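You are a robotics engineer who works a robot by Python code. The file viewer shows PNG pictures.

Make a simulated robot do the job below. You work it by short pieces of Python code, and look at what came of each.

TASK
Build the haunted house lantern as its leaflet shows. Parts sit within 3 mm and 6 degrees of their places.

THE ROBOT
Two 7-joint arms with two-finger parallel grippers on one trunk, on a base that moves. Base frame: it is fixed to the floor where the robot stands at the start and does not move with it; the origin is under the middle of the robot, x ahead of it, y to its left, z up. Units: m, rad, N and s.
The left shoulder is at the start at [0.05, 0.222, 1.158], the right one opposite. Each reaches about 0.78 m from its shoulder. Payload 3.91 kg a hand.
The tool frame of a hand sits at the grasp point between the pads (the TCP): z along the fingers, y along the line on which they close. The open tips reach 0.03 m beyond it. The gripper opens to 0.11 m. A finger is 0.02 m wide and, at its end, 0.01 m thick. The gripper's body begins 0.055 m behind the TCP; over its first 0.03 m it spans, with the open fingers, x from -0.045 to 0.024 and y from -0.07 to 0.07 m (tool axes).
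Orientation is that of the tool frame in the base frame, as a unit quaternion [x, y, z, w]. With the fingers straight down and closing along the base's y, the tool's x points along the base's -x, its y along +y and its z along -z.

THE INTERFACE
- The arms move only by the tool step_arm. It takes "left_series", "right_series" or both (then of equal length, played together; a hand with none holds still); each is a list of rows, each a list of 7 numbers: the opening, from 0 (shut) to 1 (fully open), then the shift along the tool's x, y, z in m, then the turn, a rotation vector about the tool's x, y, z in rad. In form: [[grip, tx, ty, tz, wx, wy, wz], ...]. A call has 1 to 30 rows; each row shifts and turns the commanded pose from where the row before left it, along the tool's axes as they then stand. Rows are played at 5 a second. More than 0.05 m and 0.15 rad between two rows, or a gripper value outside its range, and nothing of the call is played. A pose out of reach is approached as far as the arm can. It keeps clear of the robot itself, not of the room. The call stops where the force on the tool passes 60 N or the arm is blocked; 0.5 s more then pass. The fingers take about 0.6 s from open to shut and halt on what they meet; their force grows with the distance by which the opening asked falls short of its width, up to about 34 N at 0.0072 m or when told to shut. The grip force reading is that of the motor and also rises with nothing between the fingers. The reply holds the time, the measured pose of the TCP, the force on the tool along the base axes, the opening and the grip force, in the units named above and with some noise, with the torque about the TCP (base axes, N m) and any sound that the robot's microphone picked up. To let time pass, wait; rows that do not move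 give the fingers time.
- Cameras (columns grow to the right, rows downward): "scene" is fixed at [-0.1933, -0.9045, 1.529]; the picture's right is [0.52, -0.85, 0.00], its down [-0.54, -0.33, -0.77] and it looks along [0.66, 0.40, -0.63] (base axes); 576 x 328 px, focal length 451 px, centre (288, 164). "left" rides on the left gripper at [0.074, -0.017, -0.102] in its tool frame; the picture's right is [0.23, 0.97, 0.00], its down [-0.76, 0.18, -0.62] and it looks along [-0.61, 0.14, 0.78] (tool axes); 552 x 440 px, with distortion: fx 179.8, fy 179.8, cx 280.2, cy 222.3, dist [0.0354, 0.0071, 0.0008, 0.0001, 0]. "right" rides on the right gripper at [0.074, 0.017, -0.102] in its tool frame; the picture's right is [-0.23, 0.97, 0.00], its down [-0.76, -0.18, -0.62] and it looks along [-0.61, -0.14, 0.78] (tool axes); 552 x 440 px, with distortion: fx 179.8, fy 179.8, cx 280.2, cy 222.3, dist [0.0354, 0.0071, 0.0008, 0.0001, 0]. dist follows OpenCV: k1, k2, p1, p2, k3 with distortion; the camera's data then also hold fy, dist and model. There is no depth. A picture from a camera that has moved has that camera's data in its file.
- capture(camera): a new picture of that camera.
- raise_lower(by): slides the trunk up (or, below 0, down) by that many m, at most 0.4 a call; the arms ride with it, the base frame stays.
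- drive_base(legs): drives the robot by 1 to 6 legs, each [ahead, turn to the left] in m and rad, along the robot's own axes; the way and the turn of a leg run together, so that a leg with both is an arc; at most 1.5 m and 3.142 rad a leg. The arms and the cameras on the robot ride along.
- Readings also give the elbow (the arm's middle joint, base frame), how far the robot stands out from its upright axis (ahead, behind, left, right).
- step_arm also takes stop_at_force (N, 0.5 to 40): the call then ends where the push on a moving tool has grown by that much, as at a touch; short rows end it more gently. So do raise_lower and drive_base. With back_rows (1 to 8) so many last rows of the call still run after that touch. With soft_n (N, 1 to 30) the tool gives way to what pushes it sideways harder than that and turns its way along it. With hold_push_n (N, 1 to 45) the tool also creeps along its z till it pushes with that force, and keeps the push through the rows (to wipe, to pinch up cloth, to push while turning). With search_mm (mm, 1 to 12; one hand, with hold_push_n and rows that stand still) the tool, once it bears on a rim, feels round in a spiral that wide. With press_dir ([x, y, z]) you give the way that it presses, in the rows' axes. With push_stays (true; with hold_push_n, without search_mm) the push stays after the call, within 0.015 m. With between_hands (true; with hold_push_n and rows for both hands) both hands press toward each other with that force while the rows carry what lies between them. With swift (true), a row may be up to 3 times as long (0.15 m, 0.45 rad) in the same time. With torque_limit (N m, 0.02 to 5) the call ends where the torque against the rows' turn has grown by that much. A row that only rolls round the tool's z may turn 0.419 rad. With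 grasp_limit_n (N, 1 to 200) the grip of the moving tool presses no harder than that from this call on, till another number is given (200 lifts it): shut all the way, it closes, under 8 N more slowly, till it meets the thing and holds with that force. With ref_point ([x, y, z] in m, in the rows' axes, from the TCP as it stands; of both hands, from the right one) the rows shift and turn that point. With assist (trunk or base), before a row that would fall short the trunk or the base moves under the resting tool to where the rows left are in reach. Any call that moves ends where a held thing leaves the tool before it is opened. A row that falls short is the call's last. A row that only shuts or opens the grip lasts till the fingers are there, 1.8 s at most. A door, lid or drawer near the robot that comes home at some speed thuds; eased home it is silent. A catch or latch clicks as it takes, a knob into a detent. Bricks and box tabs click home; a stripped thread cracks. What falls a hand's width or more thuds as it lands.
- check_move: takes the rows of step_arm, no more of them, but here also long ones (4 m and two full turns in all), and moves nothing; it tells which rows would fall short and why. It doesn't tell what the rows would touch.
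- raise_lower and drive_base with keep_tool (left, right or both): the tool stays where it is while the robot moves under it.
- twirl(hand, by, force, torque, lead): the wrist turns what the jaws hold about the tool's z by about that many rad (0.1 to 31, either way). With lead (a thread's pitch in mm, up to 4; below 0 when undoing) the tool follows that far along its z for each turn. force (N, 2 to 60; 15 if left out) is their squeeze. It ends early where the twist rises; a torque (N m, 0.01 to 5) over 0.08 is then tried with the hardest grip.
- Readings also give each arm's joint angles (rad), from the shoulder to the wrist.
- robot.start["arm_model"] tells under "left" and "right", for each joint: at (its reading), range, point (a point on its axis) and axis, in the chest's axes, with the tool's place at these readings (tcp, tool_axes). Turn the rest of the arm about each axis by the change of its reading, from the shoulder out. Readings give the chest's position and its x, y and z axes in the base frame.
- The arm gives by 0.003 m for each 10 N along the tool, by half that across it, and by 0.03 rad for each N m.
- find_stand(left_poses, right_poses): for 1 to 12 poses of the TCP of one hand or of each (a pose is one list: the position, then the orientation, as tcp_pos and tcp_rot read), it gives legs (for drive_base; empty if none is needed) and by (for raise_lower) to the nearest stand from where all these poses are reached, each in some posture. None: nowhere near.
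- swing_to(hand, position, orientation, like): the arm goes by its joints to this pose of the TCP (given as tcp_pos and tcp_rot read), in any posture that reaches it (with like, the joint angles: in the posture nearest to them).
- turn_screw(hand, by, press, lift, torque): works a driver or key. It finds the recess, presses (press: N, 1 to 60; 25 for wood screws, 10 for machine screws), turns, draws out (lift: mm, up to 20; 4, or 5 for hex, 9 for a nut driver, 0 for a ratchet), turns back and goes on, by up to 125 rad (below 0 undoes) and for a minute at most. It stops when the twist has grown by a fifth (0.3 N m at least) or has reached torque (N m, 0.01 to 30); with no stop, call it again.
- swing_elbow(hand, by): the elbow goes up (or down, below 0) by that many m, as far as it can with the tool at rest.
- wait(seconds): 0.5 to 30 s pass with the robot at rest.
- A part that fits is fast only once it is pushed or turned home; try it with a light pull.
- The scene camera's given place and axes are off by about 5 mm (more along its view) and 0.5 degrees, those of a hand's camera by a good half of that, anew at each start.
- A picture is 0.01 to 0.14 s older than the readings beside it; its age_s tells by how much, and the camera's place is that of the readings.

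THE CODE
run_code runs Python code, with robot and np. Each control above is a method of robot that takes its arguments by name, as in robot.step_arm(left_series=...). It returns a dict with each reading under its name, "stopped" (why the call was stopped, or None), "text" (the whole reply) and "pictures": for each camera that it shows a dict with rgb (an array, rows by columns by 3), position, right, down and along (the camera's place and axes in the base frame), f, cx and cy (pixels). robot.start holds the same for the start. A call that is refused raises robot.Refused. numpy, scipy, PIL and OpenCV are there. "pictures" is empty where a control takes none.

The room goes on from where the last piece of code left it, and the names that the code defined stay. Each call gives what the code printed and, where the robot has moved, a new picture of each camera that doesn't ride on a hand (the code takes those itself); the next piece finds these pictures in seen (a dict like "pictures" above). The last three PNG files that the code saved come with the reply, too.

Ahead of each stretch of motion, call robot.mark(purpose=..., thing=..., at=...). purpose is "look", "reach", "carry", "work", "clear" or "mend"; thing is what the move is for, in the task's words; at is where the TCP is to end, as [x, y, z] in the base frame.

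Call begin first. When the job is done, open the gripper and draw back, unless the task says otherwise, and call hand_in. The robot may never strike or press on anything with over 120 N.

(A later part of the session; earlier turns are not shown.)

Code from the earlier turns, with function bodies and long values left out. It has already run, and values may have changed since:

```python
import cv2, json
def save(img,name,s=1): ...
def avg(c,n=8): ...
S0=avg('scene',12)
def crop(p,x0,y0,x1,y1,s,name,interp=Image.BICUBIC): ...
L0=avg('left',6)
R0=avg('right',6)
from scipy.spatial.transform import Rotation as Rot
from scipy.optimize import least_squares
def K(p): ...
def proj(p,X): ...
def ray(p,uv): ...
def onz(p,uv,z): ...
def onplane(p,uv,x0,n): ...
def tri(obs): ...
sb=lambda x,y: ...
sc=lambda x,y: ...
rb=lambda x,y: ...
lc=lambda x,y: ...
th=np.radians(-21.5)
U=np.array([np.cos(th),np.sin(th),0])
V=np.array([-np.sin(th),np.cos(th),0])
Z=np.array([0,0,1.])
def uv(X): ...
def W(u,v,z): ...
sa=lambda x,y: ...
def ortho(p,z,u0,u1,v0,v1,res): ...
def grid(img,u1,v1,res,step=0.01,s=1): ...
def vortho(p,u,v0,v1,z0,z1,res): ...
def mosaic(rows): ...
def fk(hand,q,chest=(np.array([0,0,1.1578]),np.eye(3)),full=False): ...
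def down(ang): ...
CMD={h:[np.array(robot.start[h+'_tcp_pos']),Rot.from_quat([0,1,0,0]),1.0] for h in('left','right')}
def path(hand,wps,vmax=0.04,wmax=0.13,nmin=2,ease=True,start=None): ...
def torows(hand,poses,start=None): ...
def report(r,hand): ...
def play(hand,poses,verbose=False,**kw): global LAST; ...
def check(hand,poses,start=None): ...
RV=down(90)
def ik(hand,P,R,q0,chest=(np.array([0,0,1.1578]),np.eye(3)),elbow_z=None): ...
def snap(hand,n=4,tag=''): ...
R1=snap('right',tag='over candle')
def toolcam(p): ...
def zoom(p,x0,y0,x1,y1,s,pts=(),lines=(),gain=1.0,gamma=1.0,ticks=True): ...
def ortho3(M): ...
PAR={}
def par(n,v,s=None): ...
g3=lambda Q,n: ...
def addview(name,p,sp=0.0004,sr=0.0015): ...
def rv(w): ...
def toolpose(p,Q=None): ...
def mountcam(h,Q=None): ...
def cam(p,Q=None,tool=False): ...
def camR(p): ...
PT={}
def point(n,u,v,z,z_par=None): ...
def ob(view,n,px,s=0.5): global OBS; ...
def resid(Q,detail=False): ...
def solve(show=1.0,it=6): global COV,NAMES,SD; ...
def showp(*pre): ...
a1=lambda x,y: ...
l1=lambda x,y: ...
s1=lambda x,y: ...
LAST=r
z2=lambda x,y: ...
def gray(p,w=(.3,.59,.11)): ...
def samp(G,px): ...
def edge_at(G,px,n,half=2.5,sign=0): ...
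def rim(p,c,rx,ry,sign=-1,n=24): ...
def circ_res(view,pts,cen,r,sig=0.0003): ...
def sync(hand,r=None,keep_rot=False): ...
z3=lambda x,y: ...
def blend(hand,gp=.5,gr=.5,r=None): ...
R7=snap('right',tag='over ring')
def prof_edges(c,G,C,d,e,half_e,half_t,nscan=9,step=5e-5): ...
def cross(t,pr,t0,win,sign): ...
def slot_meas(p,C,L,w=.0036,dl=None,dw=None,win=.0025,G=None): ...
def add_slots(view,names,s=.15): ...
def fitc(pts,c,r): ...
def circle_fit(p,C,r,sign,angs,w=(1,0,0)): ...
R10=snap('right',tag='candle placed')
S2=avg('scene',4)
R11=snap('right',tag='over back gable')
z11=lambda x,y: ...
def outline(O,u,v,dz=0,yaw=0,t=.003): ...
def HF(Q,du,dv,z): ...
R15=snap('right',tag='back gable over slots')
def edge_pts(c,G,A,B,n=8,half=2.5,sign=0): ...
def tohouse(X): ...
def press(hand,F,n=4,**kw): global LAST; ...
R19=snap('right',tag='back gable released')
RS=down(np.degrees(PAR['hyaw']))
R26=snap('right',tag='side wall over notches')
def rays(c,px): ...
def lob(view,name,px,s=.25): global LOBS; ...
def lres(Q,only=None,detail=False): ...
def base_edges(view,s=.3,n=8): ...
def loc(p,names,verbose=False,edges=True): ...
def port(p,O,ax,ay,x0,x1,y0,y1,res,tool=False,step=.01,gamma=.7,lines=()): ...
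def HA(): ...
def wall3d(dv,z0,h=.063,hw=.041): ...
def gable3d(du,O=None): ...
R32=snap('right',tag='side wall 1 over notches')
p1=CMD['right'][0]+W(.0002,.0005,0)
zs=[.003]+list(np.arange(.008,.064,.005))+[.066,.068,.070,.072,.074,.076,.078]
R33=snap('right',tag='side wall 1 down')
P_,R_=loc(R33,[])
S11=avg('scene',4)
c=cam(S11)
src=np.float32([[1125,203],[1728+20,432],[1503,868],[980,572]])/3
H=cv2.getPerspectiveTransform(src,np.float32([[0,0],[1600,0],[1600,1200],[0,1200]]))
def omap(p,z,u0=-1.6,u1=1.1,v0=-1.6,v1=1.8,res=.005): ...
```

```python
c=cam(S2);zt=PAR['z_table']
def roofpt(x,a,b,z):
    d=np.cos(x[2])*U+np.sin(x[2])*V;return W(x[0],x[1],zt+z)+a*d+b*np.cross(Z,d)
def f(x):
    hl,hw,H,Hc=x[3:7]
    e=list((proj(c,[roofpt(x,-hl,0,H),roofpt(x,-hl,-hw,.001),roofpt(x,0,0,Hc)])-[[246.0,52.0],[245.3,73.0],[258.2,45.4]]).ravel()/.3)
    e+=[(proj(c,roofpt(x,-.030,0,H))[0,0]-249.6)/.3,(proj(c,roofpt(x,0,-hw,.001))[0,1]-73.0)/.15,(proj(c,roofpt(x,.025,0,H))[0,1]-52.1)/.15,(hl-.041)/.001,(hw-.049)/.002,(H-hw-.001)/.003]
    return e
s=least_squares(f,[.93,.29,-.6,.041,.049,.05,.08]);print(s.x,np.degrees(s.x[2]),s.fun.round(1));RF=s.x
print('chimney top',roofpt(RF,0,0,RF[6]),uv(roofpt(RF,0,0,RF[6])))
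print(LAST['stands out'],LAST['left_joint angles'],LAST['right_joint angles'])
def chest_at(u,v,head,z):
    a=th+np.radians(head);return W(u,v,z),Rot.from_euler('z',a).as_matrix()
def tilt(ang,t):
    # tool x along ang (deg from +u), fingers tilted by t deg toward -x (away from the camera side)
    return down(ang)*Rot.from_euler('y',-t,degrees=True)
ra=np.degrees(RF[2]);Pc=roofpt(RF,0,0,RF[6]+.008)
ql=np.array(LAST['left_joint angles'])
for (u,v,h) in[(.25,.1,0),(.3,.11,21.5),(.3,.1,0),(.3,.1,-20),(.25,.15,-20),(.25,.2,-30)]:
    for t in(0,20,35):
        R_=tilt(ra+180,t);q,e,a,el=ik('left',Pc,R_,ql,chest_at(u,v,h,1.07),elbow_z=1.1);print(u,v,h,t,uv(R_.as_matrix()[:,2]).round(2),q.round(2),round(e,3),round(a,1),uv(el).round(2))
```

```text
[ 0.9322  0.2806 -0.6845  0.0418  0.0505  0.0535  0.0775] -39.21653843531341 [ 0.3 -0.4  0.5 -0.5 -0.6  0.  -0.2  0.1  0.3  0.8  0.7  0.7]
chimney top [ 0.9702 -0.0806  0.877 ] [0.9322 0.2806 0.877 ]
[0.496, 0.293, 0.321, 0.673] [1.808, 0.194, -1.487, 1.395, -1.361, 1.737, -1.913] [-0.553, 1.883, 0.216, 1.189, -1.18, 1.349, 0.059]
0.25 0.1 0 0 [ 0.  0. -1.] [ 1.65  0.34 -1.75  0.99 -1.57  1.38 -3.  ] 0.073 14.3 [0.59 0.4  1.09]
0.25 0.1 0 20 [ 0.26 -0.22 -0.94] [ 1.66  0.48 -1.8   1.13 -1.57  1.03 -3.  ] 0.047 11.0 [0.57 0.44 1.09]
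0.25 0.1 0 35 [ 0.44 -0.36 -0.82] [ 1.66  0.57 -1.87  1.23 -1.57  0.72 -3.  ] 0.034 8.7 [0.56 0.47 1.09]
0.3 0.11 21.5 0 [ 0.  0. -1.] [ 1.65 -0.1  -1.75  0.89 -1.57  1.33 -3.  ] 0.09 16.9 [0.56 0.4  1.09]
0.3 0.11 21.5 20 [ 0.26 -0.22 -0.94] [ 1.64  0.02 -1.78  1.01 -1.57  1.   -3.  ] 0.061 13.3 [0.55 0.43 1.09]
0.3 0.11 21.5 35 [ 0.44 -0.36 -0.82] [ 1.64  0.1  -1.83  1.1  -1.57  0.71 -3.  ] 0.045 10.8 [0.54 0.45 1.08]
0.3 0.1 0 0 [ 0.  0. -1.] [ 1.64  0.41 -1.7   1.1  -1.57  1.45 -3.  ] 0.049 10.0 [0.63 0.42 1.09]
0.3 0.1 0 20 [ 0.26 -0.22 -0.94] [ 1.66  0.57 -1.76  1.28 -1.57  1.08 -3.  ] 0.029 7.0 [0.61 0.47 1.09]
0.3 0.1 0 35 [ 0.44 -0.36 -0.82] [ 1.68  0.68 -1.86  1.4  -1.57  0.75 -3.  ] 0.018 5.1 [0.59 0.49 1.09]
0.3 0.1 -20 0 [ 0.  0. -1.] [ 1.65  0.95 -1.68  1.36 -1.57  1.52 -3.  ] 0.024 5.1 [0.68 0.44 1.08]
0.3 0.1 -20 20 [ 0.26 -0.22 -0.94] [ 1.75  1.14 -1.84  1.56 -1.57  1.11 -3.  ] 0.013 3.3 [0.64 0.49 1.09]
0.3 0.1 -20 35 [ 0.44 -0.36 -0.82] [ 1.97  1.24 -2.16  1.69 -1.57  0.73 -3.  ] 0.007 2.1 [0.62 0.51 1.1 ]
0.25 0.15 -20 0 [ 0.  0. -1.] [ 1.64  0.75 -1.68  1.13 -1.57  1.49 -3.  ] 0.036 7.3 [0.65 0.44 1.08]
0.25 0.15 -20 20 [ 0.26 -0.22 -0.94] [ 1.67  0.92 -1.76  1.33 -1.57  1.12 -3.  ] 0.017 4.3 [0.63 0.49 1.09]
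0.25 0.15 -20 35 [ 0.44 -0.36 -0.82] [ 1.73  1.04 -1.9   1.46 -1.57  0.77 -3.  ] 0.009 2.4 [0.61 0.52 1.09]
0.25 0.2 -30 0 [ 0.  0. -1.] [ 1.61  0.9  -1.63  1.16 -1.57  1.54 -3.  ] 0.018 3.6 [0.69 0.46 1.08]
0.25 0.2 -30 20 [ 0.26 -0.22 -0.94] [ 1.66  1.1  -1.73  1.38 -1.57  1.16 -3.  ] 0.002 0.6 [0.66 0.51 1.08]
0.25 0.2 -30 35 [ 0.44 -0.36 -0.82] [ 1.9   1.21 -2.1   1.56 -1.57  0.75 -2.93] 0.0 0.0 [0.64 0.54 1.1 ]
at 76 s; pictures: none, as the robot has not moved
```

```python
def arc(pose,legs,n=1):
    u,v,h=pose;out=[]
    for d,t in legs:
        for k in range(n):
            dd,tt=d/n,t/n;ch=dd if abs(tt)<1e-6 else 2*dd/tt*np.sin(tt/2)
            u+=ch*np.cos(np.radians(h)+tt/2);v+=ch*np.sin(np.radians(h)+tt/2);h+=np.degrees(tt);out.append((u,v,h))
    return out
A=arc((0,0,21.5),[[.26,.672]])[-1];print(A)
qr=np.array([-0.7,2.0,0.4,1.3,-1.2,1.4,-1.5])
for z in(.885,.96):
    R_=tilt(ra+180,15);P=Pc.copy();P[2]=z
    q,e,a,el=ik('right',P,R_,qr,chest_at(*A,1.07),elbow_z=1.14);print(q.round(2),round(e,3),round(a,1),uv(el).round(2),uv(fk('right',q,chest_at(*A,1.07),True)[2][5]))
for B in[(.09,-.06,25),(.07,-.05,15),(.10,-.05,10),(.10,-.08,0)]:
  print(B)
  for n,P,R_ in[('roof',W(.577,-.387,.96),tilt(180,15)),('roof0',W(.577,-.387,.96),tilt(0,15)),('bat pick',W(.611,-.563,.86),RV),('bat',W(.577,-.387,1.0),RV),('tree pick',W(.663,-.563,.90),tilt(90,20)),('tree',W(.607,-.312,.9),tilt(90,20)),('tomb pick',W(.507,-.563,.86),tilt(90,-30)),('tomb',W(.513,-.425,.86),tilt(90,-30)),('fence pick',W(.559,-.563,.86),tilt(90,25)),('fence',W(.513,-.329,.86),tilt(90,25))]:
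    q,e,a,el=ik('right',P,R_,qr,chest_at(*B,1.07),elbow_z=1.14);print('  ',n,q.round(2),round(e,3),round(a,1),uv(el).round(2))
```

```text
(np.float64(0.19327761415379122), np.float64(0.16654676995424153), np.float64(60.002763832791324))
[-1.05  2.14  0.59  1.04 -1.32  1.29 -1.51] 0.0 0.0 [0.7  0.11 1.14] [0.8942 0.3117 1.0685]
[-1.04  2.08  0.92  1.   -1.53  1.57 -1.55] 0.0 0.0 [0.7  0.1  1.14] [0.8942 0.3117 1.1435]
(0.09, -0.06, 25)
   roof [-1.15  1.28  1.51  2.04 -1.68  1.71 -2.55] 0.0 0.0 [ 0.3  -0.53  1.04]
   roof0 [ 0.15  1.81 -0.15  1.64 -1.21  1.8   0.48] 0.0 0.0 [ 0.36 -0.5   1.14]
   bat pick [-1.15  1.38  1.2   1.24 -1.66  1.58 -1.64] 0.0 0.0 [ 0.33 -0.52  1.05]
   bat [ 0.65  1.85 -0.46  1.8  -1.3   1.73 -1.04] 0.0 0.0 [ 0.32 -0.51  1.14]
   tree pick [-0.19  1.84 -0.18  1.21 -1.54  1.35 -1.46] 0.0 0.0 [ 0.38 -0.49  1.14]
   tree [-0.7   1.9   0.56  1.88 -1.59  1.62 -0.64] 0.0 0.0 [ 0.42 -0.46  1.14]
   tomb pick [-1.15  1.09  1.31  1.22 -1.29  1.8  -1.88] 0.0 0.0 [ 0.25 -0.53  1.02]
   tomb [-1.15  1.01  1.24  1.77 -1.26  1.58 -1.44] 0.0 0.0 [ 0.23 -0.53  1.01]
   fence pick [ 0.78  1.95 -1.2   1.73 -1.79  1.3  -1.2 ] 0.0 0.0 [ 0.29 -0.52  1.14]
   fence [-0.25  1.84 -0.03  2.26 -1.72  1.59 -0.39] 0.0 0.0 [ 0.39 -0.48  1.14]
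(0.07, -0.05, 15)
   roof [-0.06  1.8   0.13  1.85 -1.47  1.35 -2.56] 0.0 0.0 [ 0.27 -0.52  1.14]
   roof0 [-0.92  1.98  0.91  1.39 -1.22  1.81  0.41] 0.0 0.0 [ 0.35 -0.48  1.14]
   bat pick [-0.83  1.99  0.19  0.98 -0.92  1.21 -1.8 ] 0.0 0.0 [ 0.35 -0.49  1.14]
   bat [-0.67  1.86  0.85  1.58 -1.34  1.73 -1.08] 0.0 0.0 [ 0.32 -0.5   1.14]
   tree pick [-1.03  2.12  0.49  0.89 -1.32  1.3  -1.58] 0.0 0.0 [ 0.38 -0.45  1.14]
   tree [-1.11  2.17  0.96  1.63 -1.56  1.59 -0.74] 0.0 0.0 [ 0.4  -0.44  1.14]
   tomb pick [-0.19  1.86 -0.57  1.06 -0.42  1.4  -2.2 ] 0.0 0.0 [ 0.28 -0.52  1.14]
   tomb [-1.15  1.4   1.08  1.62 -1.12  1.43 -1.47] 0.0 0.0 [ 0.23 -0.54  1.05]
   fence pick [-0.33  1.85 -0.09  1.54 -1.71  1.29 -1.22] 0.0 0.0 [ 0.29 -0.52  1.14]
   fence [-0.95  2.03  0.69  2.05 -1.68  1.57 -0.47] 0.0 0.0 [ 0.36 -0.47  1.14]
(0.1, -0.05, 10)
   roof [-0.33  1.82  0.42  1.91 -1.48  1.35 -2.52] 0.0 0.0 [ 0.28 -0.54  1.14]
   roof0 [-0.99  2.02  1.01  1.47 -1.21  1.8   0.46] 0.0 0.0 [ 0.36 -0.49  1.14]
   bat pick [-0.86  2.    0.33  1.1  -1.03  1.22 -1.72] 0.0 0.0 [ 0.34 -0.51  1.14]
   bat [-0.81  1.9   1.02  1.65 -1.33  1.73 -1.03] 0.0 0.0 [ 0.32 -0.52  1.14]
   tree pick [-1.05  2.13  0.62  1.01 -1.43  1.33 -1.5 ] 0.0 0.0 [ 0.38 -0.48  1.14]
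   tree [-1.15  2.24  1.02  1.69 -1.56  1.6  -0.69] 0.0 0.0 [ 0.41 -0.45  1.14]
   tomb pick [-1.15  1.5   1.03  1.16 -1.05  1.61 -1.89] 0.0 0.0 [ 0.24 -0.55  1.06]
   tomb [-1.15  1.45  1.05  1.69 -1.11  1.39 -1.45] 0.0 0.0 [ 0.23 -0.56  1.05]
   fence pick [-0.48  1.87  0.1   1.61 -1.74  1.31 -1.18] 0.0 0.0 [ 0.3  -0.53  1.14]
   fence [-1.04  2.1   0.8   2.09 -1.68  1.58 -0.42] 0.0 0.0 [ 0.38 -0.48  1.14]
(0.1, -0.08, 0)
   roof [-1.06  2.07  1.17  1.81 -1.5   1.36 -2.44] 0.0 0.0 [ 0.29 -0.55  1.14]
   roof0 [-1.15  2.37  1.12  1.31 -1.13  1.75  0.46] 0.0 0.0 [ 0.36 -0.5   1.15]
   bat pick [-1.14  2.28  0.59  1.03 -0.97  1.21 -1.66] 0.0 0.0 [ 0.34 -0.52  1.14]
   bat [-1.15  2.22  1.36  1.52 -1.33  1.71 -0.98] 0.0 0.0 [ 0.33 -0.53  1.15]
   tree pick [-1.15  2.55  0.47  0.86 -1.07  1.24 -1.54] 0.0 0.0 [ 0.39 -0.46  1.16]
   tree [-1.15  2.57  1.    1.56 -1.44  1.49 -0.71] 0.015 1.8 [ 0.39 -0.45  1.17]
   tomb pick [-0.84  1.99  0.25  1.2  -0.51  1.31 -2.02] 0.0 0.0 [ 0.26 -0.57  1.14]
   tomb [-0.83  1.97  0.45  1.66 -0.74  1.07 -1.56] 0.0 0.0 [ 0.25 -0.57  1.14]
   fence pick [-1.04  2.12  0.67  1.54 -1.69  1.34 -1.11] 0.0 0.0 [ 0.3  -0.55  1.14]
   fence [-1.15  2.49  0.91  1.92 -1.56  1.5  -0.41] 0.0 0.0 [ 0.38 -0.47  1.16]
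at 76 s; pictures: none, as the robot has not moved
```

```python
CMD['right'][0]=np.array([p1[0],p1[1],.8952])
p1=CMD['right'][0].copy()
Pt=np.array([.37,-.50,.995])
robot.mark(purpose='clear',thing='second side wall',at=list(map(float,Pt)))
Rt=tilt(ra+180-38.5,15)
ps=[(p1,RS,.16)]+path('right',[(p1+.028*Z,RS,.17),(W(.574,-.428,.985),down(25),.25),(W(.55,-.38,1.0),tilt(70,8),.35),(Pt,Rt,.4)],start=(p1,RS,.16),vmax=.03)
print(np.array([tohouse(p[0]+p[1].apply([0,0,.03])) for p in ps]).round(0).tolist())
r=play('right',ps)
R34=snap('right',tag='house walls');addview('R34',R34,sp=.0008)
S12=avg('scene',4);S12['hand']='scene';c=cam(S12)
save(mosaic([[zoom(R34,220,100,420,270,5,gamma=.7),zoom(S12,262,160,342,250,9,gamma=.7)]]),'a.png');print(r['right_joint angles'])
```

```text
[[0.0, -37.0, 51.0], [0.0, -37.0, 65.0], [0.0, -37.0, 86.0], [-0.0, -39.0, 110.0], [-2.0, -40.0, 129.0], [-3.0, -41.0, 140.0], [-5.0, -40.0, 144.0], [-9.0, -35.0, 148.0], [-13.0, -28.0, 151.0], [-17.0, -19.0, 153.0], [-22.0, -10.0, 155.0], [-26.0, -1.0, 156.0], [-30.0, 8.0, 156.0], [-35.0, 17.0, 155.0], [-39.0, 27.0, 155.0], [-43.0, 38.0, 153.0], [-46.0, 46.0, 152.0], [-47.0, 50.0, 151.0]]
right t 80.0 uvz [ 0.5267 -0.3302  0.9962] err mm [-0.8 -0.6  1.2] rot err deg [-0.03 -0.16  0.07] F [-0.6 -0.  -0.8] T [ 0.   -0.06  0.04] w 0.0435 gf 0.0 stopped None
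["right joints allow a turn about the tool's z of: [4.363, -1.745]"]
[-0.192, 1.957, 0.232, 1.716, -1.44, 1.635, -1.194]
at 80 s; pictures: scene, a.png
```

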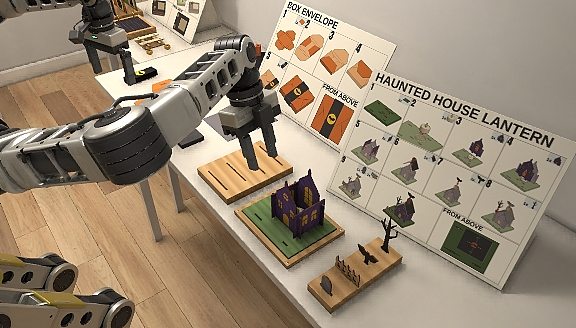

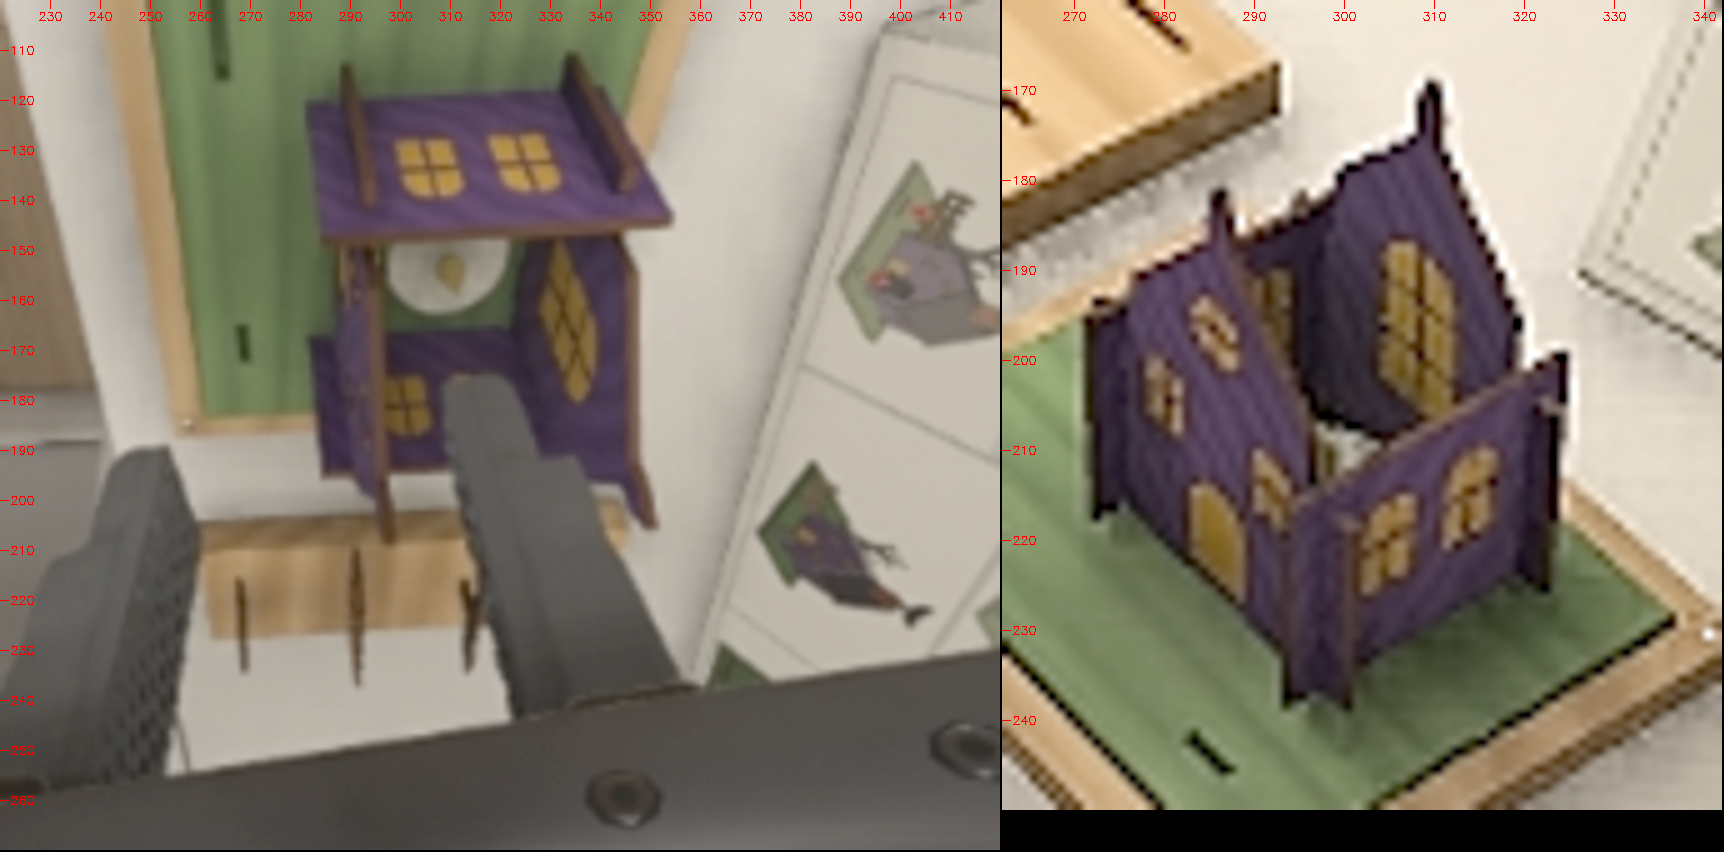

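```python
P_,R_=loc(R34,['s_fence','s_tomb'],True)
blend('right',.5,.4)
def basepose(r):
    c=np.array(r['chest position']);ax=np.array(r['chest axes']);return c,ax,r['robot x, y, heading']
b0=basepose(LAST)
robot.mark(purpose='reach',thing='roof',at=list(map(float,Pc)))
r=robot.drive_base(legs=[[.26,.672]]);LAST=r;print(r['text'])
sync('right');sync('left');print(uv(CMD['right'][0]),uv(r['chest position']))
R35=snap('right',tag='near roof');addview('R35',R35,sp=.0008,sr=.003)
save(R35['rgb'],'a.png',3)
```

```text
s_fence [ 0.0298 -0.5236  0.    ] w 4.64 l 25.65
s_tomb [-0.0572 -0.994   0.    ] w 3.70 l 15.42
R34 {'far': 3, 'near': 8, 'left': 8, 'right': 2} rms 1.07 max 3.25 sigma dev mm [ 0.03 -0.12 -0.63] deg [ 0.04 -0.05 -0.11]
t: 82.5
left_tcp_pos: [0.5915, 0.3633, 1.0032]
left_tcp_rot: [-0.329, 0.944, 0.0, 0.001]
left_ft_force: [-0.6, 0.0, -0.7]
left_ft_torque: [-0.01, -0.01, -0.02]
left_gripper_width: 0.11
left_grip_force: 0.0
left_joint angles: [1.808, 0.194, -1.487, 1.395, -1.361, 1.737, -1.913]
left_elbow: [0.3427, 0.4955, 1.1425]
right_tcp_pos: [0.8379, -0.0792, 0.9946]
right_tcp_rot: [0.502, 0.855, -0.066, 0.114]
right_ft_force: [-0.2, 0.5, 0.6]
right_ft_torque: [0.0, 0.02, -0.03]
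right_gripper_width: 0.0435
right_grip_force: 0.1
right_joint angles: [-0.194, 1.958, 0.232, 1.714, -1.438, 1.635, -1.194]
right_elbow: [0.6133, -0.2487, 1.1793]
trunk travel left (down, up): [-0.312, 0.171]
robot x, y, heading: [0.238, 0.0828, 0.669]
stands out: [0.496, 0.293, 0.321, 0.561]
chest position: [0.2381, 0.0833, 1.0696]
chest axes: [[0.7834, 0.6215, -0.0003], [-0.6215, 0.7834, -0.0001], [0.0002, 0.0002, 1.0]]
[0.8086 0.2334 0.9946] [0.191  0.1648 1.0696]
at 83 s; pictures: scene, a.png
```

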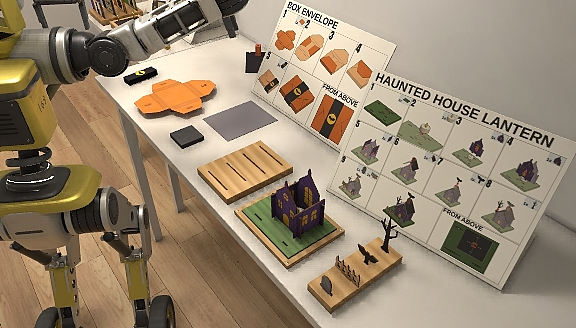

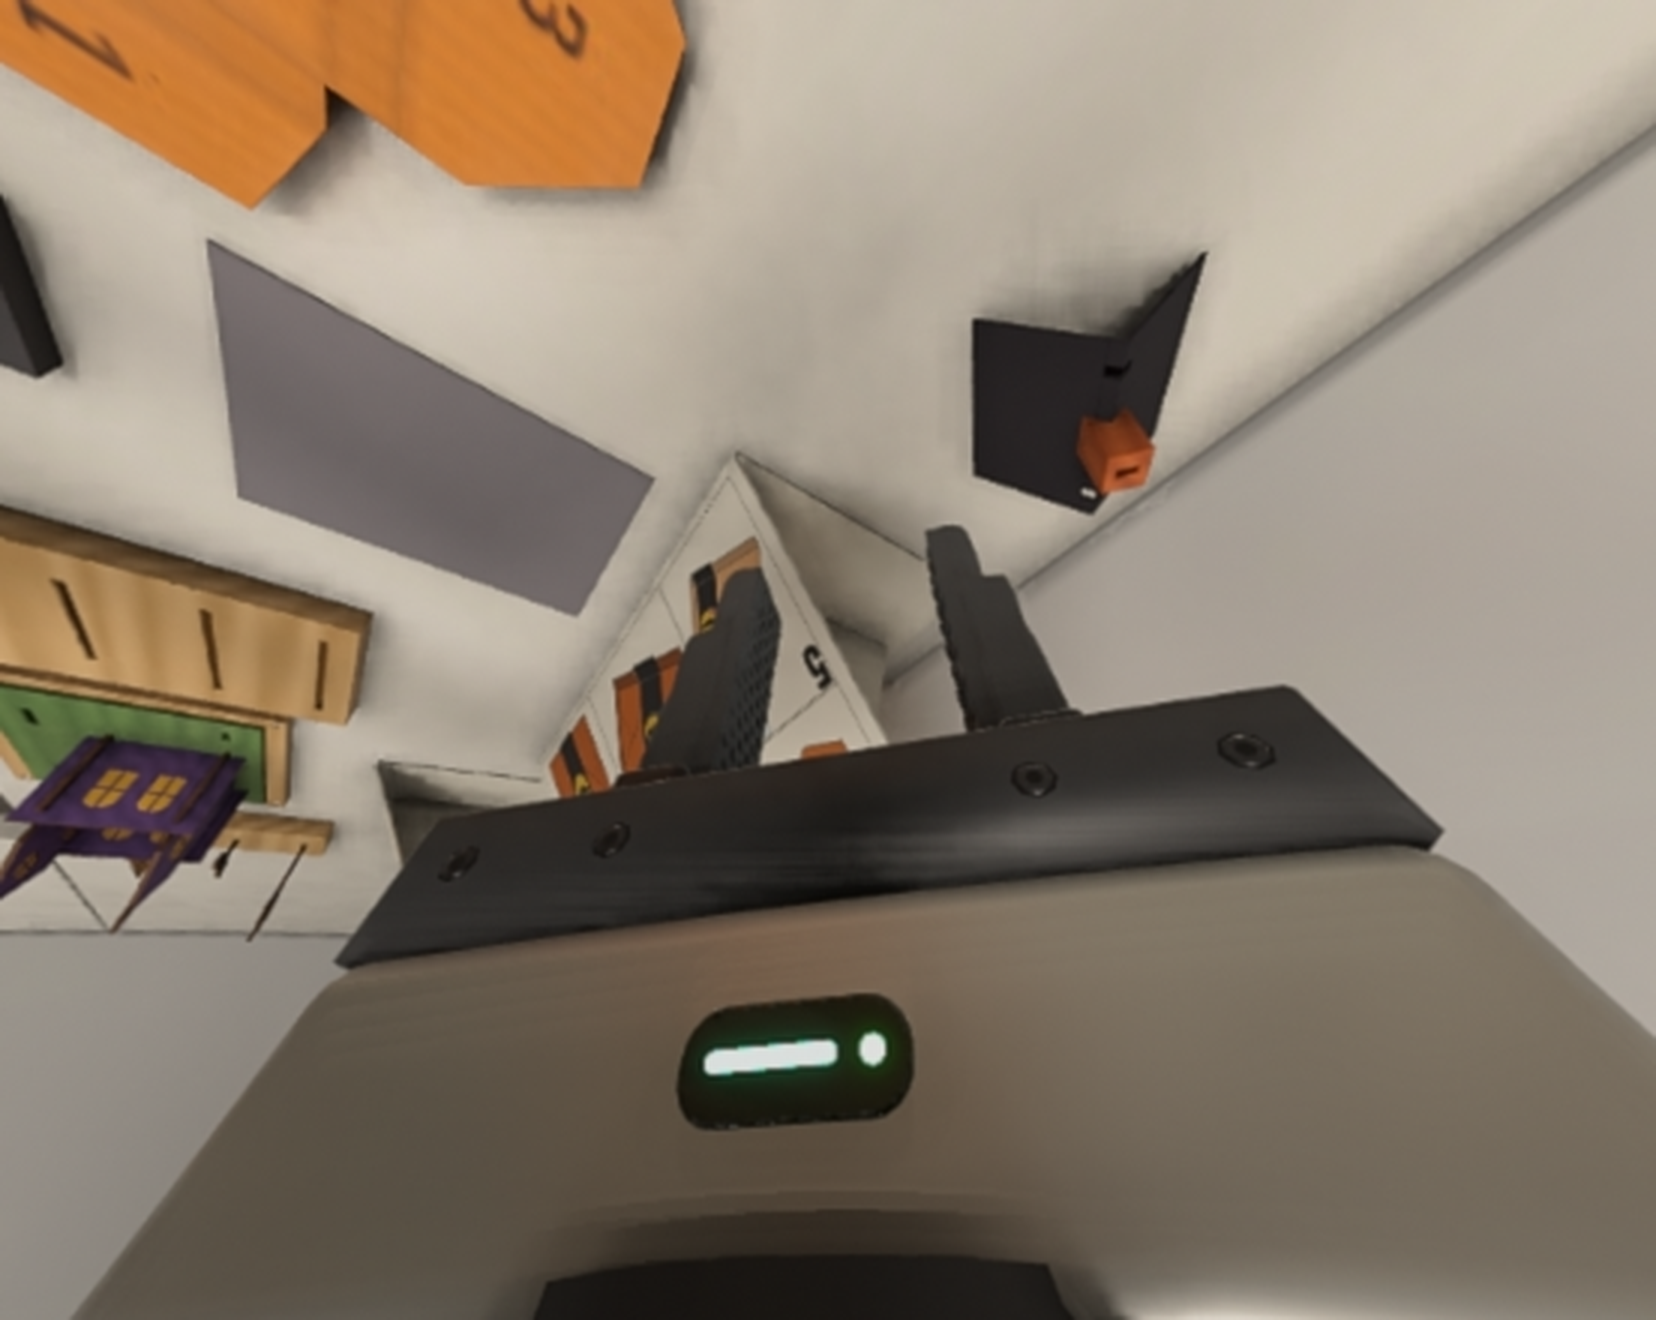

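```python
save(zoom(R35,315,75,415,180,14,gamma=.5),'a.png')
c=cam(R35)
for n,px in dict(mat_nl=(207,239),mat_nr=(238,497),mat_fr=(579,616)).items():print(n,proj(c,PT[n](PAR))[0]-np.array(px)/3)
for px in[(1656,150),(1400,335),(1100,545)]:print('table back edge',uv(onz(c,np.array(px)/3,.7995)))
for px in[(1656,127),(1400,313),(1100,530)]:print('wall line',uv(onz(c,np.array(px)/3,.7995)))
print('leaflet corner',uv(onz(c,(736/3,453/3),.7995)))
```

```text
mat_nl [-0.0424 -1.7405]
mat_nr [ 0.7666 -0.6661]
mat_fr [ 0.1998 -0.2   ]
table back edge [1.0386 0.45   0.7995]
table back edge [1.0428 0.3822 0.7995]
table back edge [1.044  0.2293 0.7995]
wall line [1.0285 0.45   0.7995]
wall line [1.0304 0.3846 0.7995]
wall line [1.0322 0.2363 0.7995]
leaflet corner [0.8133 0.1473 0.7995]
at 83 s; pictures: a.png
```

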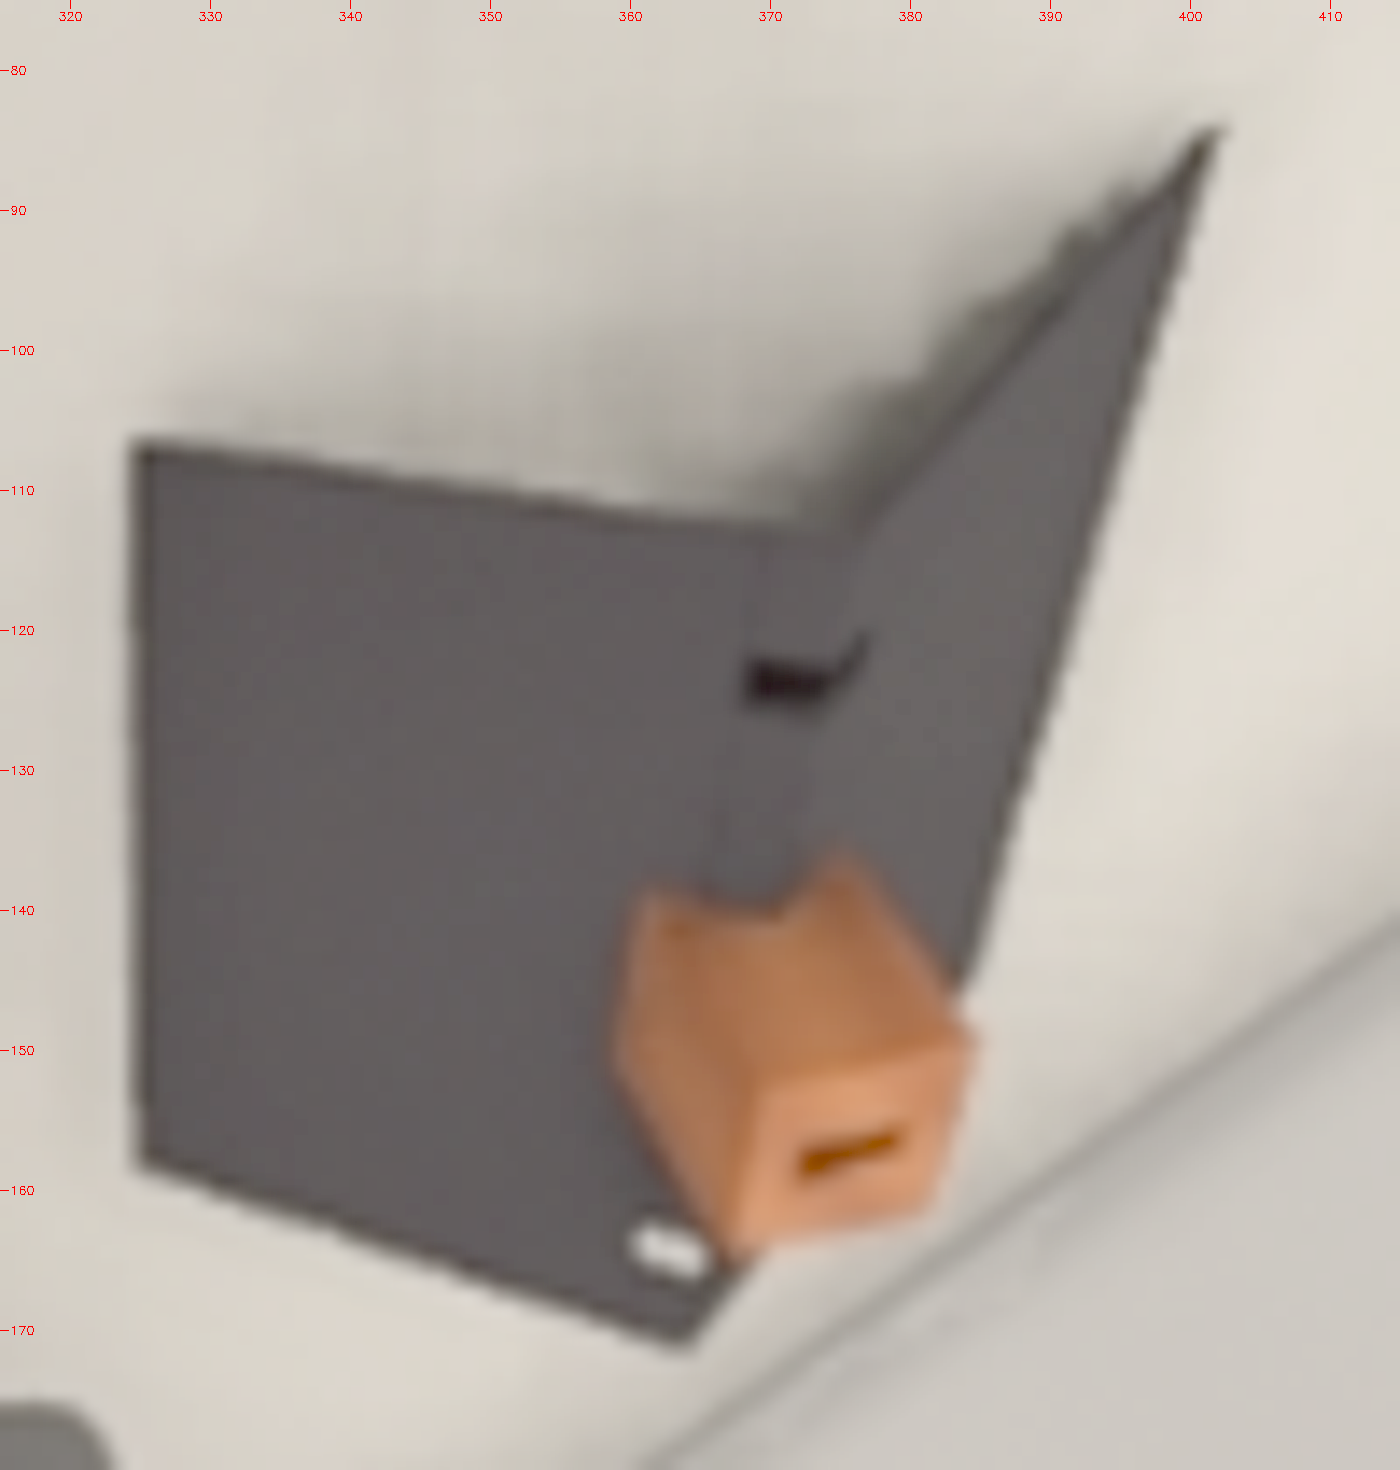

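```python
z35=lambda x,y:(315+x/14,75+y/14)
ob('R35','mat_nl',(207/3,239/3),.7);ob('R35','mat_nr',(238/3,497/3),.7);ob('R35','mat_fr',(579/3,616/3),.7)
loc(R35,[],edges=False)
RO=[]  # (camera, model point function, pixel, sigma)
def rp(x,a,b,z):return roofpt(x,a,b,z)
c35=cam(R35);cS=cam(S2)
def rfun(x,extra=()):
    hl,hw,H,Hc,cw,cl=x[3:9]
    m=[(-hl,-hw,.0015,z35(129,436)),(hl,-hw,.0015,z35(134,1170)),(-hl,hw,.0015,z35(1225,120)),(hl,0,H,z35(688,1358)),(-hl,0,H,z35(858,535)),
       (-cl,-cw,Hc,z35(762,1085)),(-cl,cw,Hc,z35(980,1038)),(cl,cw,Hc,z35(932,1212)),(cl,-cw,Hc,z35(728,1262)),(0,0,Hc,z35(850,1155))]
    e=list((proj(c35,[rp(x,*k[:3]) for k in m])-np.array([k[3] for k in m])).ravel()/.4)
    e+=list((proj(cS,[rp(x,-hl,0,H),rp(x,-hl,-hw,.001),rp(x,0,0,Hc)])-[[246.0,52.0],[245.3,73.0],[258.2,45.4]]).ravel()/.6)
    return np.array(e)
s=least_squares(rfun,list(RF)+[.009,.009],loss='soft_l1');RF=s.x;print(RF,np.degrees(RF[2]),s.fun.round(1))
def rooflines(x,f=None):
    hl,hw,H,Hc,cw,cl=x[3:9];f=f or (lambda a,b,z:rp(x,a,b,z))
    L=[[f(-hl,-hw,.0015),f(-hl,0,H),f(-hl,hw,.0015),f(hl,hw,.0015),f(hl,0,H),f(hl,-hw,.0015),f(-hl,-hw,.0015)],[f(-hl,0,H),f(hl,0,H)],[f(a*cl,b*cw,Hc) for a,b in((1,1),(1,-1),(-1,-1),(-1,1),(1,1))]]
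    for a in(-.03,.03):L.append([f(a,-.005,H-.005),f(a,0,H),f(a,.005,H-.005)])
    return L
save(zoom(R35,315,75,415,180,12,gamma=.5,lines=[proj(c35,l) for l in rooflines(RF)]),'a.png')
```

```text
R35 None rms 0.54 max 0.92 sigma dev mm [-0.11  0.55 -0.19] deg [ 0.11 -0.03 -0.02]
[ 0.931   0.2807 -0.6974  0.0419  0.0486  0.0541  0.0779  0.0089  0.0091] -39.96088093941293 [-0.  -0.3  0.6  0.5  0.3 -0.1 -0.4 -0.4 -0.3  0.8  0.3  0.4  0.4 -0.1 -0.2  0.6 -0.2 -0.5 -0.2 -0.4 -0.4 -0.4 -0.5 -0.7 -0.9 -0. ]
at 83 s; pictures: a.png
```

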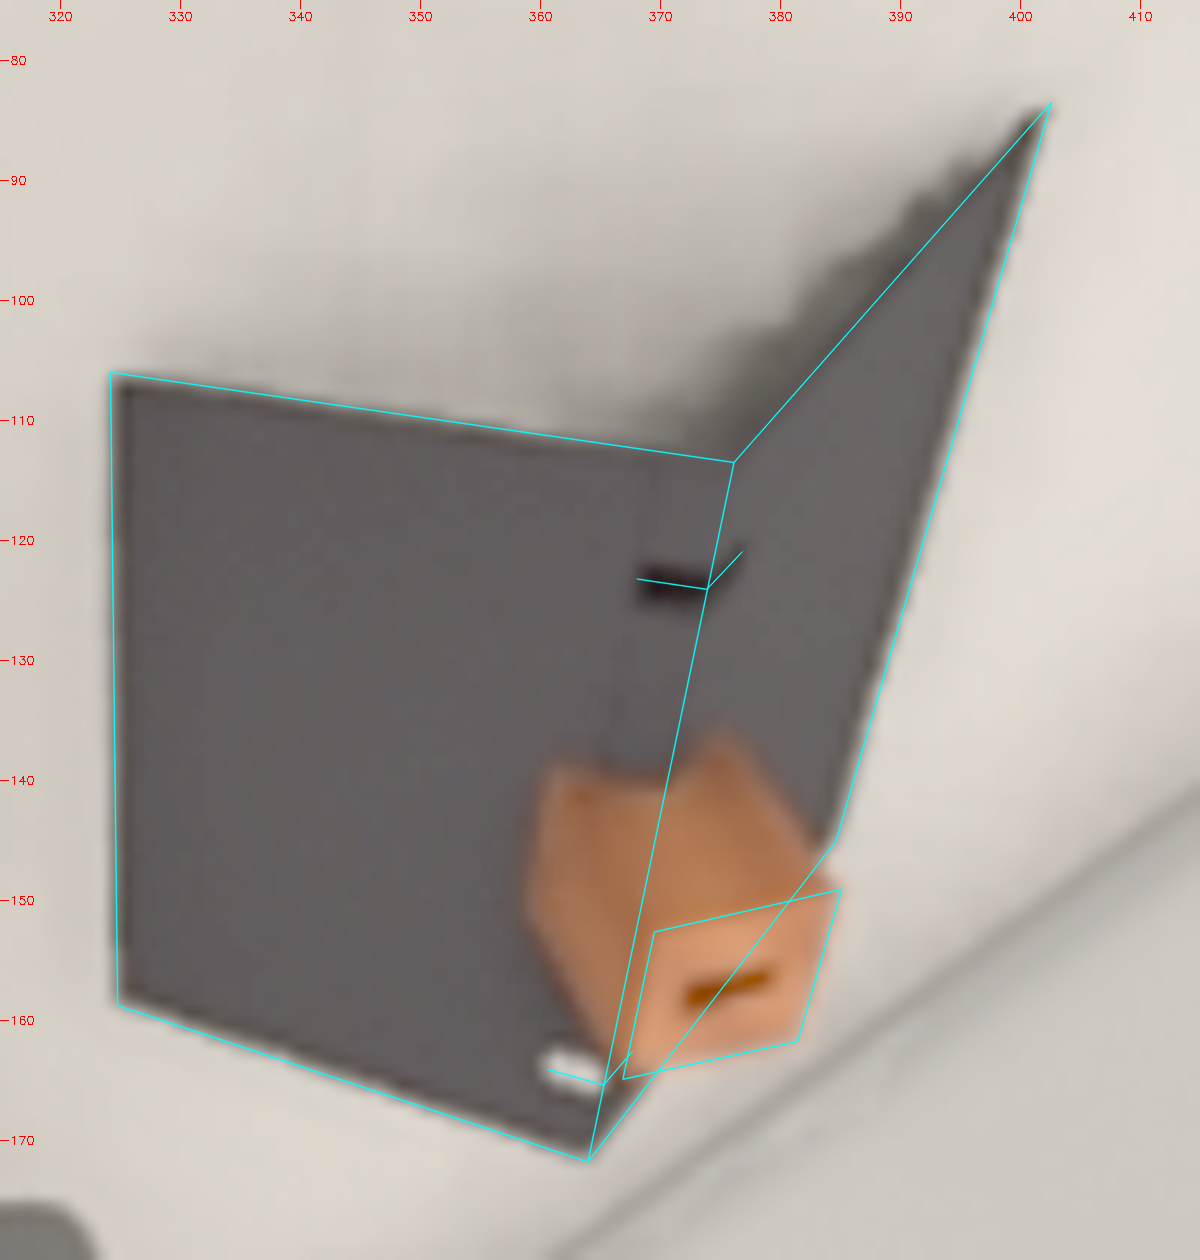

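```python
ra=np.degrees(RF[2]);RR=tilt(ra+180,15);zd=RR.apply([0,0,1.])
Pr=rp(RF,0,0,.865-zt)-.0161*zd
robot.mark(purpose='reach',thing='roof',at=list(map(float,Pr)))
ps=path('right',[(Pr-.065*zd+W(-.012,-.005,0),RR,.38),(Pr-.03*zd,RR,.36),(Pr,RR,.30)],vmax=.033);check('right',ps)
r=play('right',ps);print(r['right_joint angles'])
R36=snap('right',tag='at roof');addview('R36',R36,sp=.0006)
c=cam(R36)
save(mosaic([[zoom(R36,215,110,345,260,6,gamma=.5),zoom(R36,215,110,345,260,6,gamma=.5,lines=[proj(c,l) for l in rooflines(RF)])]]),'a.png')
```

```text
every row is in reach
right t 84.8 uvz [0.9293 0.2852 0.88  ] err mm [ 1.5  1.9 -0.6] rot err deg [0.17 0.01 0.22] F [-0.1  0.3  0.1] T [-0.    0.01 -0.01] w 0.033 gf 0.0 stopped None
["right joints allow a turn about the tool's z of: [4.712, -1.396]"]
[-1.018, 2.206, 0.445, 1.026, -1.196, 1.223, -1.52]
at 85 s; pictures: scene, a.png
```

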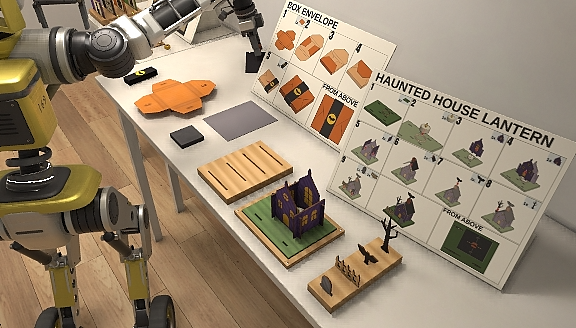

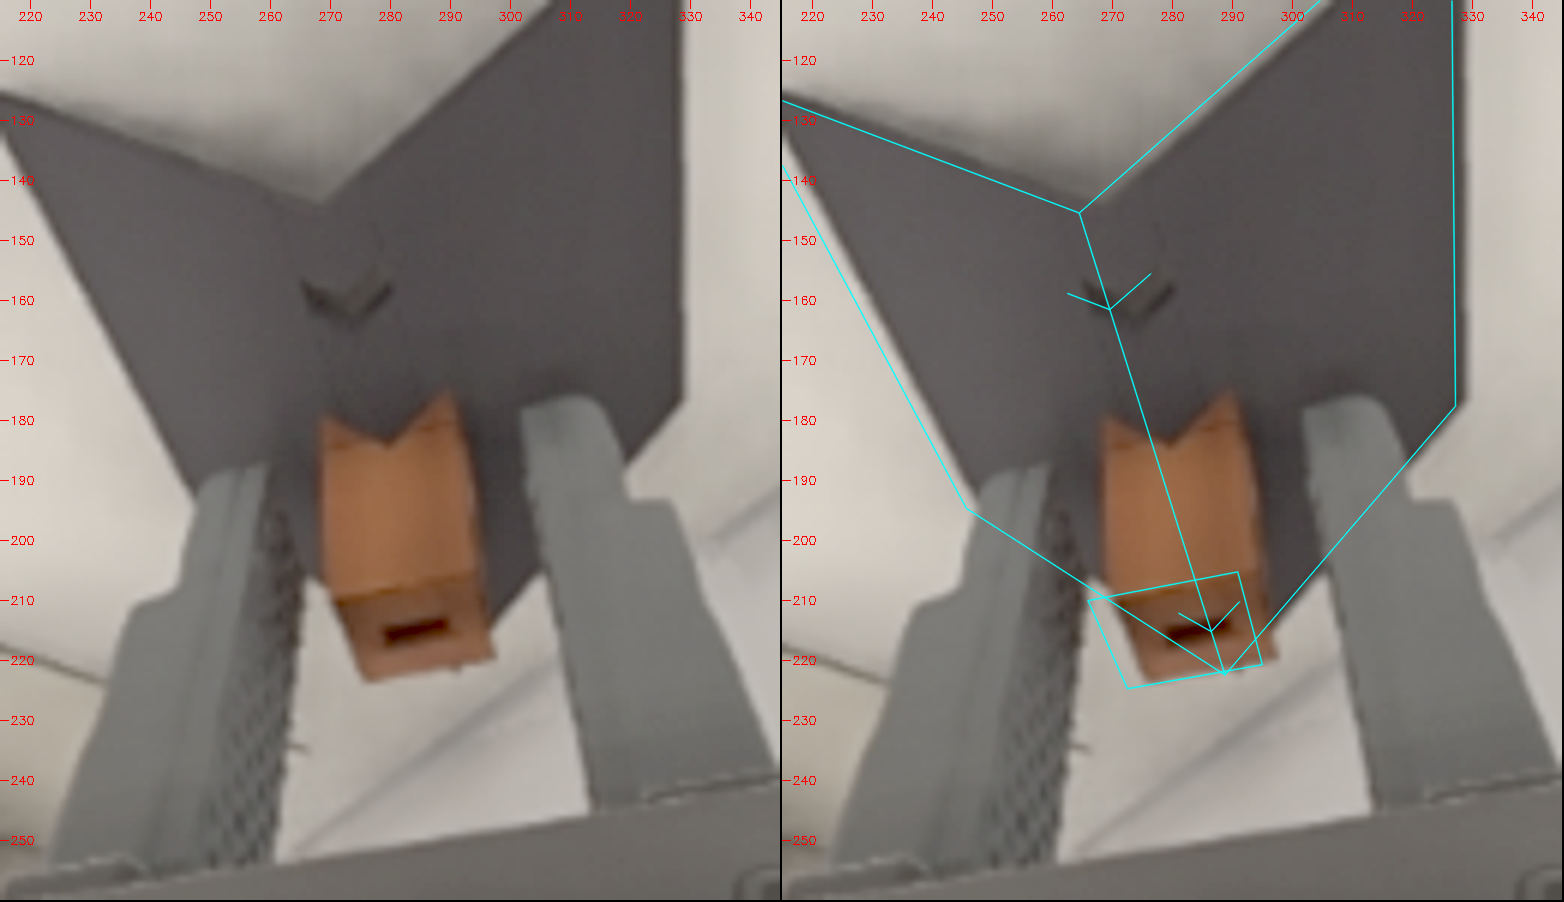

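```python
r=play('right',[(Pr,RR,0.)])
R37=snap('right',tag='roof gripped');addview('R37',R37,sp=.0006)
save(zoom(R37,190,70,350,250,7,gamma=.5),'a.png')
qr=np.array([-0.7,2.0,0.4,1.3,-1.2,1.4,0.])
for B,cz in[((.09,-.05,12),1.07),((.09,-.05,12),1.13),((.12,-.07,20),1.13),((.10,-.07,30),1.13)]:
  print(B,cz)
  for n,P,R_ in[('roof hi',W(.581,-.387,1.04),tilt(0,15)),('roof',W(.581,-.387,.955),tilt(0,15)),('bat pick',W(.611,-.563,.86),down(-90)),('bat',W(.577,-.387,1.0),down(-90)),('tree pick',W(.663,-.555,.90),tilt(-90,-30)),('tree',W(.607,-.305,.9),tilt(-90,-30)),('fence pick',W(.559,-.555,.855),tilt(-90,-30)),('fence',W(.513,-.32,.85),tilt(-90,-30)),('tomb pick',W(.507,-.57,.855),tilt(-90,30)),('tomb',W(.513,-.433,.85),tilt(-90,30))]:
    q,e,a,el=ik('right',P,R_,qr if n[0]=='r' else qr+[0,0,0,0,0,0,1.8],chest_at(*B,cz),elbow_z=cz+.07);print('  ',n,q.round(2),round(e,3),round(a,1),uv(el).round(2))
```

```text
right t 85.4 uvz [0.9292 0.2852 0.8805] err mm [ 1.5  1.9 -0.1] rot err deg [0.17 0.01 0.22] F [-1.1  0.3  0.6] T [0.01 0.01 0.03] w 0.0175 gf 34.1 stopped None
["right joints allow a turn about the tool's z of: [4.712, -1.396]"]
(0.09, -0.05, 12) 1.07
   roof hi [-0.89  2.07  1.08  1.31 -1.19  2.01  0.43] 0.0 0.0 [ 0.36 -0.48  1.16]
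   roof [-0.97  2.01  0.96  1.43 -1.21  1.79  0.44] 0.0 0.0 [ 0.36 -0.49  1.14]
   bat pick [-0.83  1.98  0.27  1.07 -1.01  1.22  1.4 ] 0.0 0.0 [ 0.34 -0.5   1.14]
   bat [-0.74  1.88  0.94  1.63 -1.33  1.73  2.1 ] 0.0 0.0 [ 0.32 -0.51  1.14]
   tree pick [-1.04  2.12  0.61  1.11 -1.62  1.36  1.8 ] 0.0 0.0 [ 0.38 -0.47  1.14]
   tree [-1.15  2.32  0.96  1.66 -1.62  1.69  2.52] 0.0 0.0 [ 0.42 -0.42  1.15]
   fence pick [-0.5   1.88  0.08  1.64 -1.82  1.33  2.06] 0.0 0.0 [ 0.3  -0.52  1.14]
   fence [-1.09  2.16  0.78  2.07 -1.7   1.6   2.79] 0.0 0.0 [ 0.4  -0.46  1.14]
   tomb pick [-1.15  1.49  1.02  1.09 -1.05  1.62  1.2 ] 0.0 0.0 [ 0.25 -0.55  1.06]
   tomb [-1.15  1.42  1.03  1.64 -1.11  1.39  1.64] 0.0 0.0 [ 0.23 -0.55  1.05]
(0.09, -0.05, 12) 1.13
   roof hi [-0.98  2.01  1.06  1.4  -1.23  1.87  0.45] 0.0 0.0 [ 0.36 -0.49  1.2 ]
   roof [-0.97  2.04  0.75  1.46 -1.17  1.58  0.41] 0.0 0.0 [ 0.37 -0.48  1.2 ]
   bat pick [-1.01  2.15  0.01  1.02 -0.59  0.97  1.23] 0.0 0.0 [ 0.38 -0.47  1.2 ]
   bat [-0.68  1.88  0.68  1.7  -1.34  1.52  2.1 ] 0.0 0.0 [ 0.32 -0.51  1.2 ]
   tree pick [-1.1   2.25  0.32  1.08 -1.39  1.1   1.85] 0.0 0.0 [ 0.41 -0.44  1.2 ]
   tree [-1.15  2.43  0.72  1.64 -1.56  1.45  2.58] 0.0 0.0 [ 0.44 -0.39  1.21]
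   fence pick [-0.79  1.98  0.1   1.59 -1.78  1.1   2.17] 0.0 0.0 [ 0.34 -0.5   1.2 ]
   fence [-1.15  2.3   0.59  2.   -1.74  1.37  2.88] 0.0 0.0 [ 0.42 -0.43  1.2 ]
   tomb pick [-0.93  2.06 -0.47  1.02  0.22  1.27  0.56] 0.0 0.0 [ 0.35 -0.49  1.2 ]
   tomb [-1.15  1.48  0.81  1.58 -1.05  1.2   1.52] 0.0 0.0 [ 0.24 -0.55  1.11]
(0.12, -0.07, 20) 1.13
   roof hi [-0.23  1.81  0.33  1.7  -1.19  1.86  0.57] 0.0 0.0 [ 0.37 -0.52  1.2 ]
   roof [-0.29  1.83  0.1   1.75 -1.22  1.57  0.53] 0.0 0.0 [ 0.38 -0.52  1.2 ]
   bat pick [-1.15  1.44  0.95  1.35 -1.58  1.36  1.58] 0.0 0.0 [ 0.33 -0.55  1.11]
   bat [ 0.43  1.83 -0.4   1.95 -1.34  1.52  2.19] 0.0 0.0 [ 0.33 -0.54  1.2 ]
   tree pick [-0.64  1.92  0.07  1.43 -1.71  1.23  2.02] 0.0 0.0 [ 0.41 -0.5   1.2 ]
   tree [-1.08  2.17  0.71  1.9  -1.66  1.55  2.75] 0.0 0.0 [ 0.48 -0.43  1.2 ]
   fence pick [ 0.14  1.85 -0.8   1.83 -1.94  1.16  2.27] 0.0 0.0 [ 0.35 -0.53  1.2 ]
   fence [-1.15  2.01  0.62  2.22 -1.86  1.53  3.  ] 0.003 0.5 [ 0.46 -0.46  1.17]
   tomb pick [-1.15  1.13  1.04  1.27 -1.21  1.57  1.19] 0.0 0.0 [ 0.25 -0.56  1.08]
   tomb [-1.15  1.07  0.97  1.8  -1.28  1.34  1.62] 0.0 0.0 [ 0.23 -0.55  1.07]
(0.1, -0.07, 30) 1.13
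   roof hi [ 0.68  1.87 -0.6   1.71 -1.2   1.86  0.51] 0.0 0.0 [ 0.37 -0.5   1.2 ]
   roof [ 0.58  1.87 -0.8   1.76 -1.23  1.57  0.48] 0.0 0.0 [ 0.37 -0.5   1.2 ]
   bat pick [-1.15  1.2   1.1   1.31 -1.69  1.46  1.5 ] 0.0 0.0 [ 0.33 -0.52  1.08]
   bat [ 0.97  2.   -0.98  1.96 -1.34  1.52  2.12] 0.0 0.0 [ 0.32 -0.52  1.2 ]
   tree pick [ 0.06  1.85 -0.66  1.42 -1.71  1.2   1.98] 0.0 0.0 [ 0.41 -0.48  1.2 ]
   tree [-0.78  1.95  0.38  1.96 -1.7   1.55  2.73] 0.0 0.0 [ 0.47 -0.43  1.2 ]
   fence pick [ 0.75  1.96 -1.45  1.81 -1.95  1.13  2.2 ] 0.0 0.0 [ 0.34 -0.51  1.2 ]
   fence [-0.66  1.84  0.06  2.27 -1.9   1.48  3.  ] 0.0 0.0 [ 0.45 -0.45  1.18]
   tomb pick [-1.15  0.94  1.19  1.18 -1.31  1.68  1.13] 0.0 0.0 [ 0.26 -0.53  1.06]
   tomb [-1.15  0.83  1.11  1.75 -1.34  1.47  1.57] 0.0 0.0 [ 0.23 -0.52  1.05]
at 85 s; pictures: scene, a.png
```

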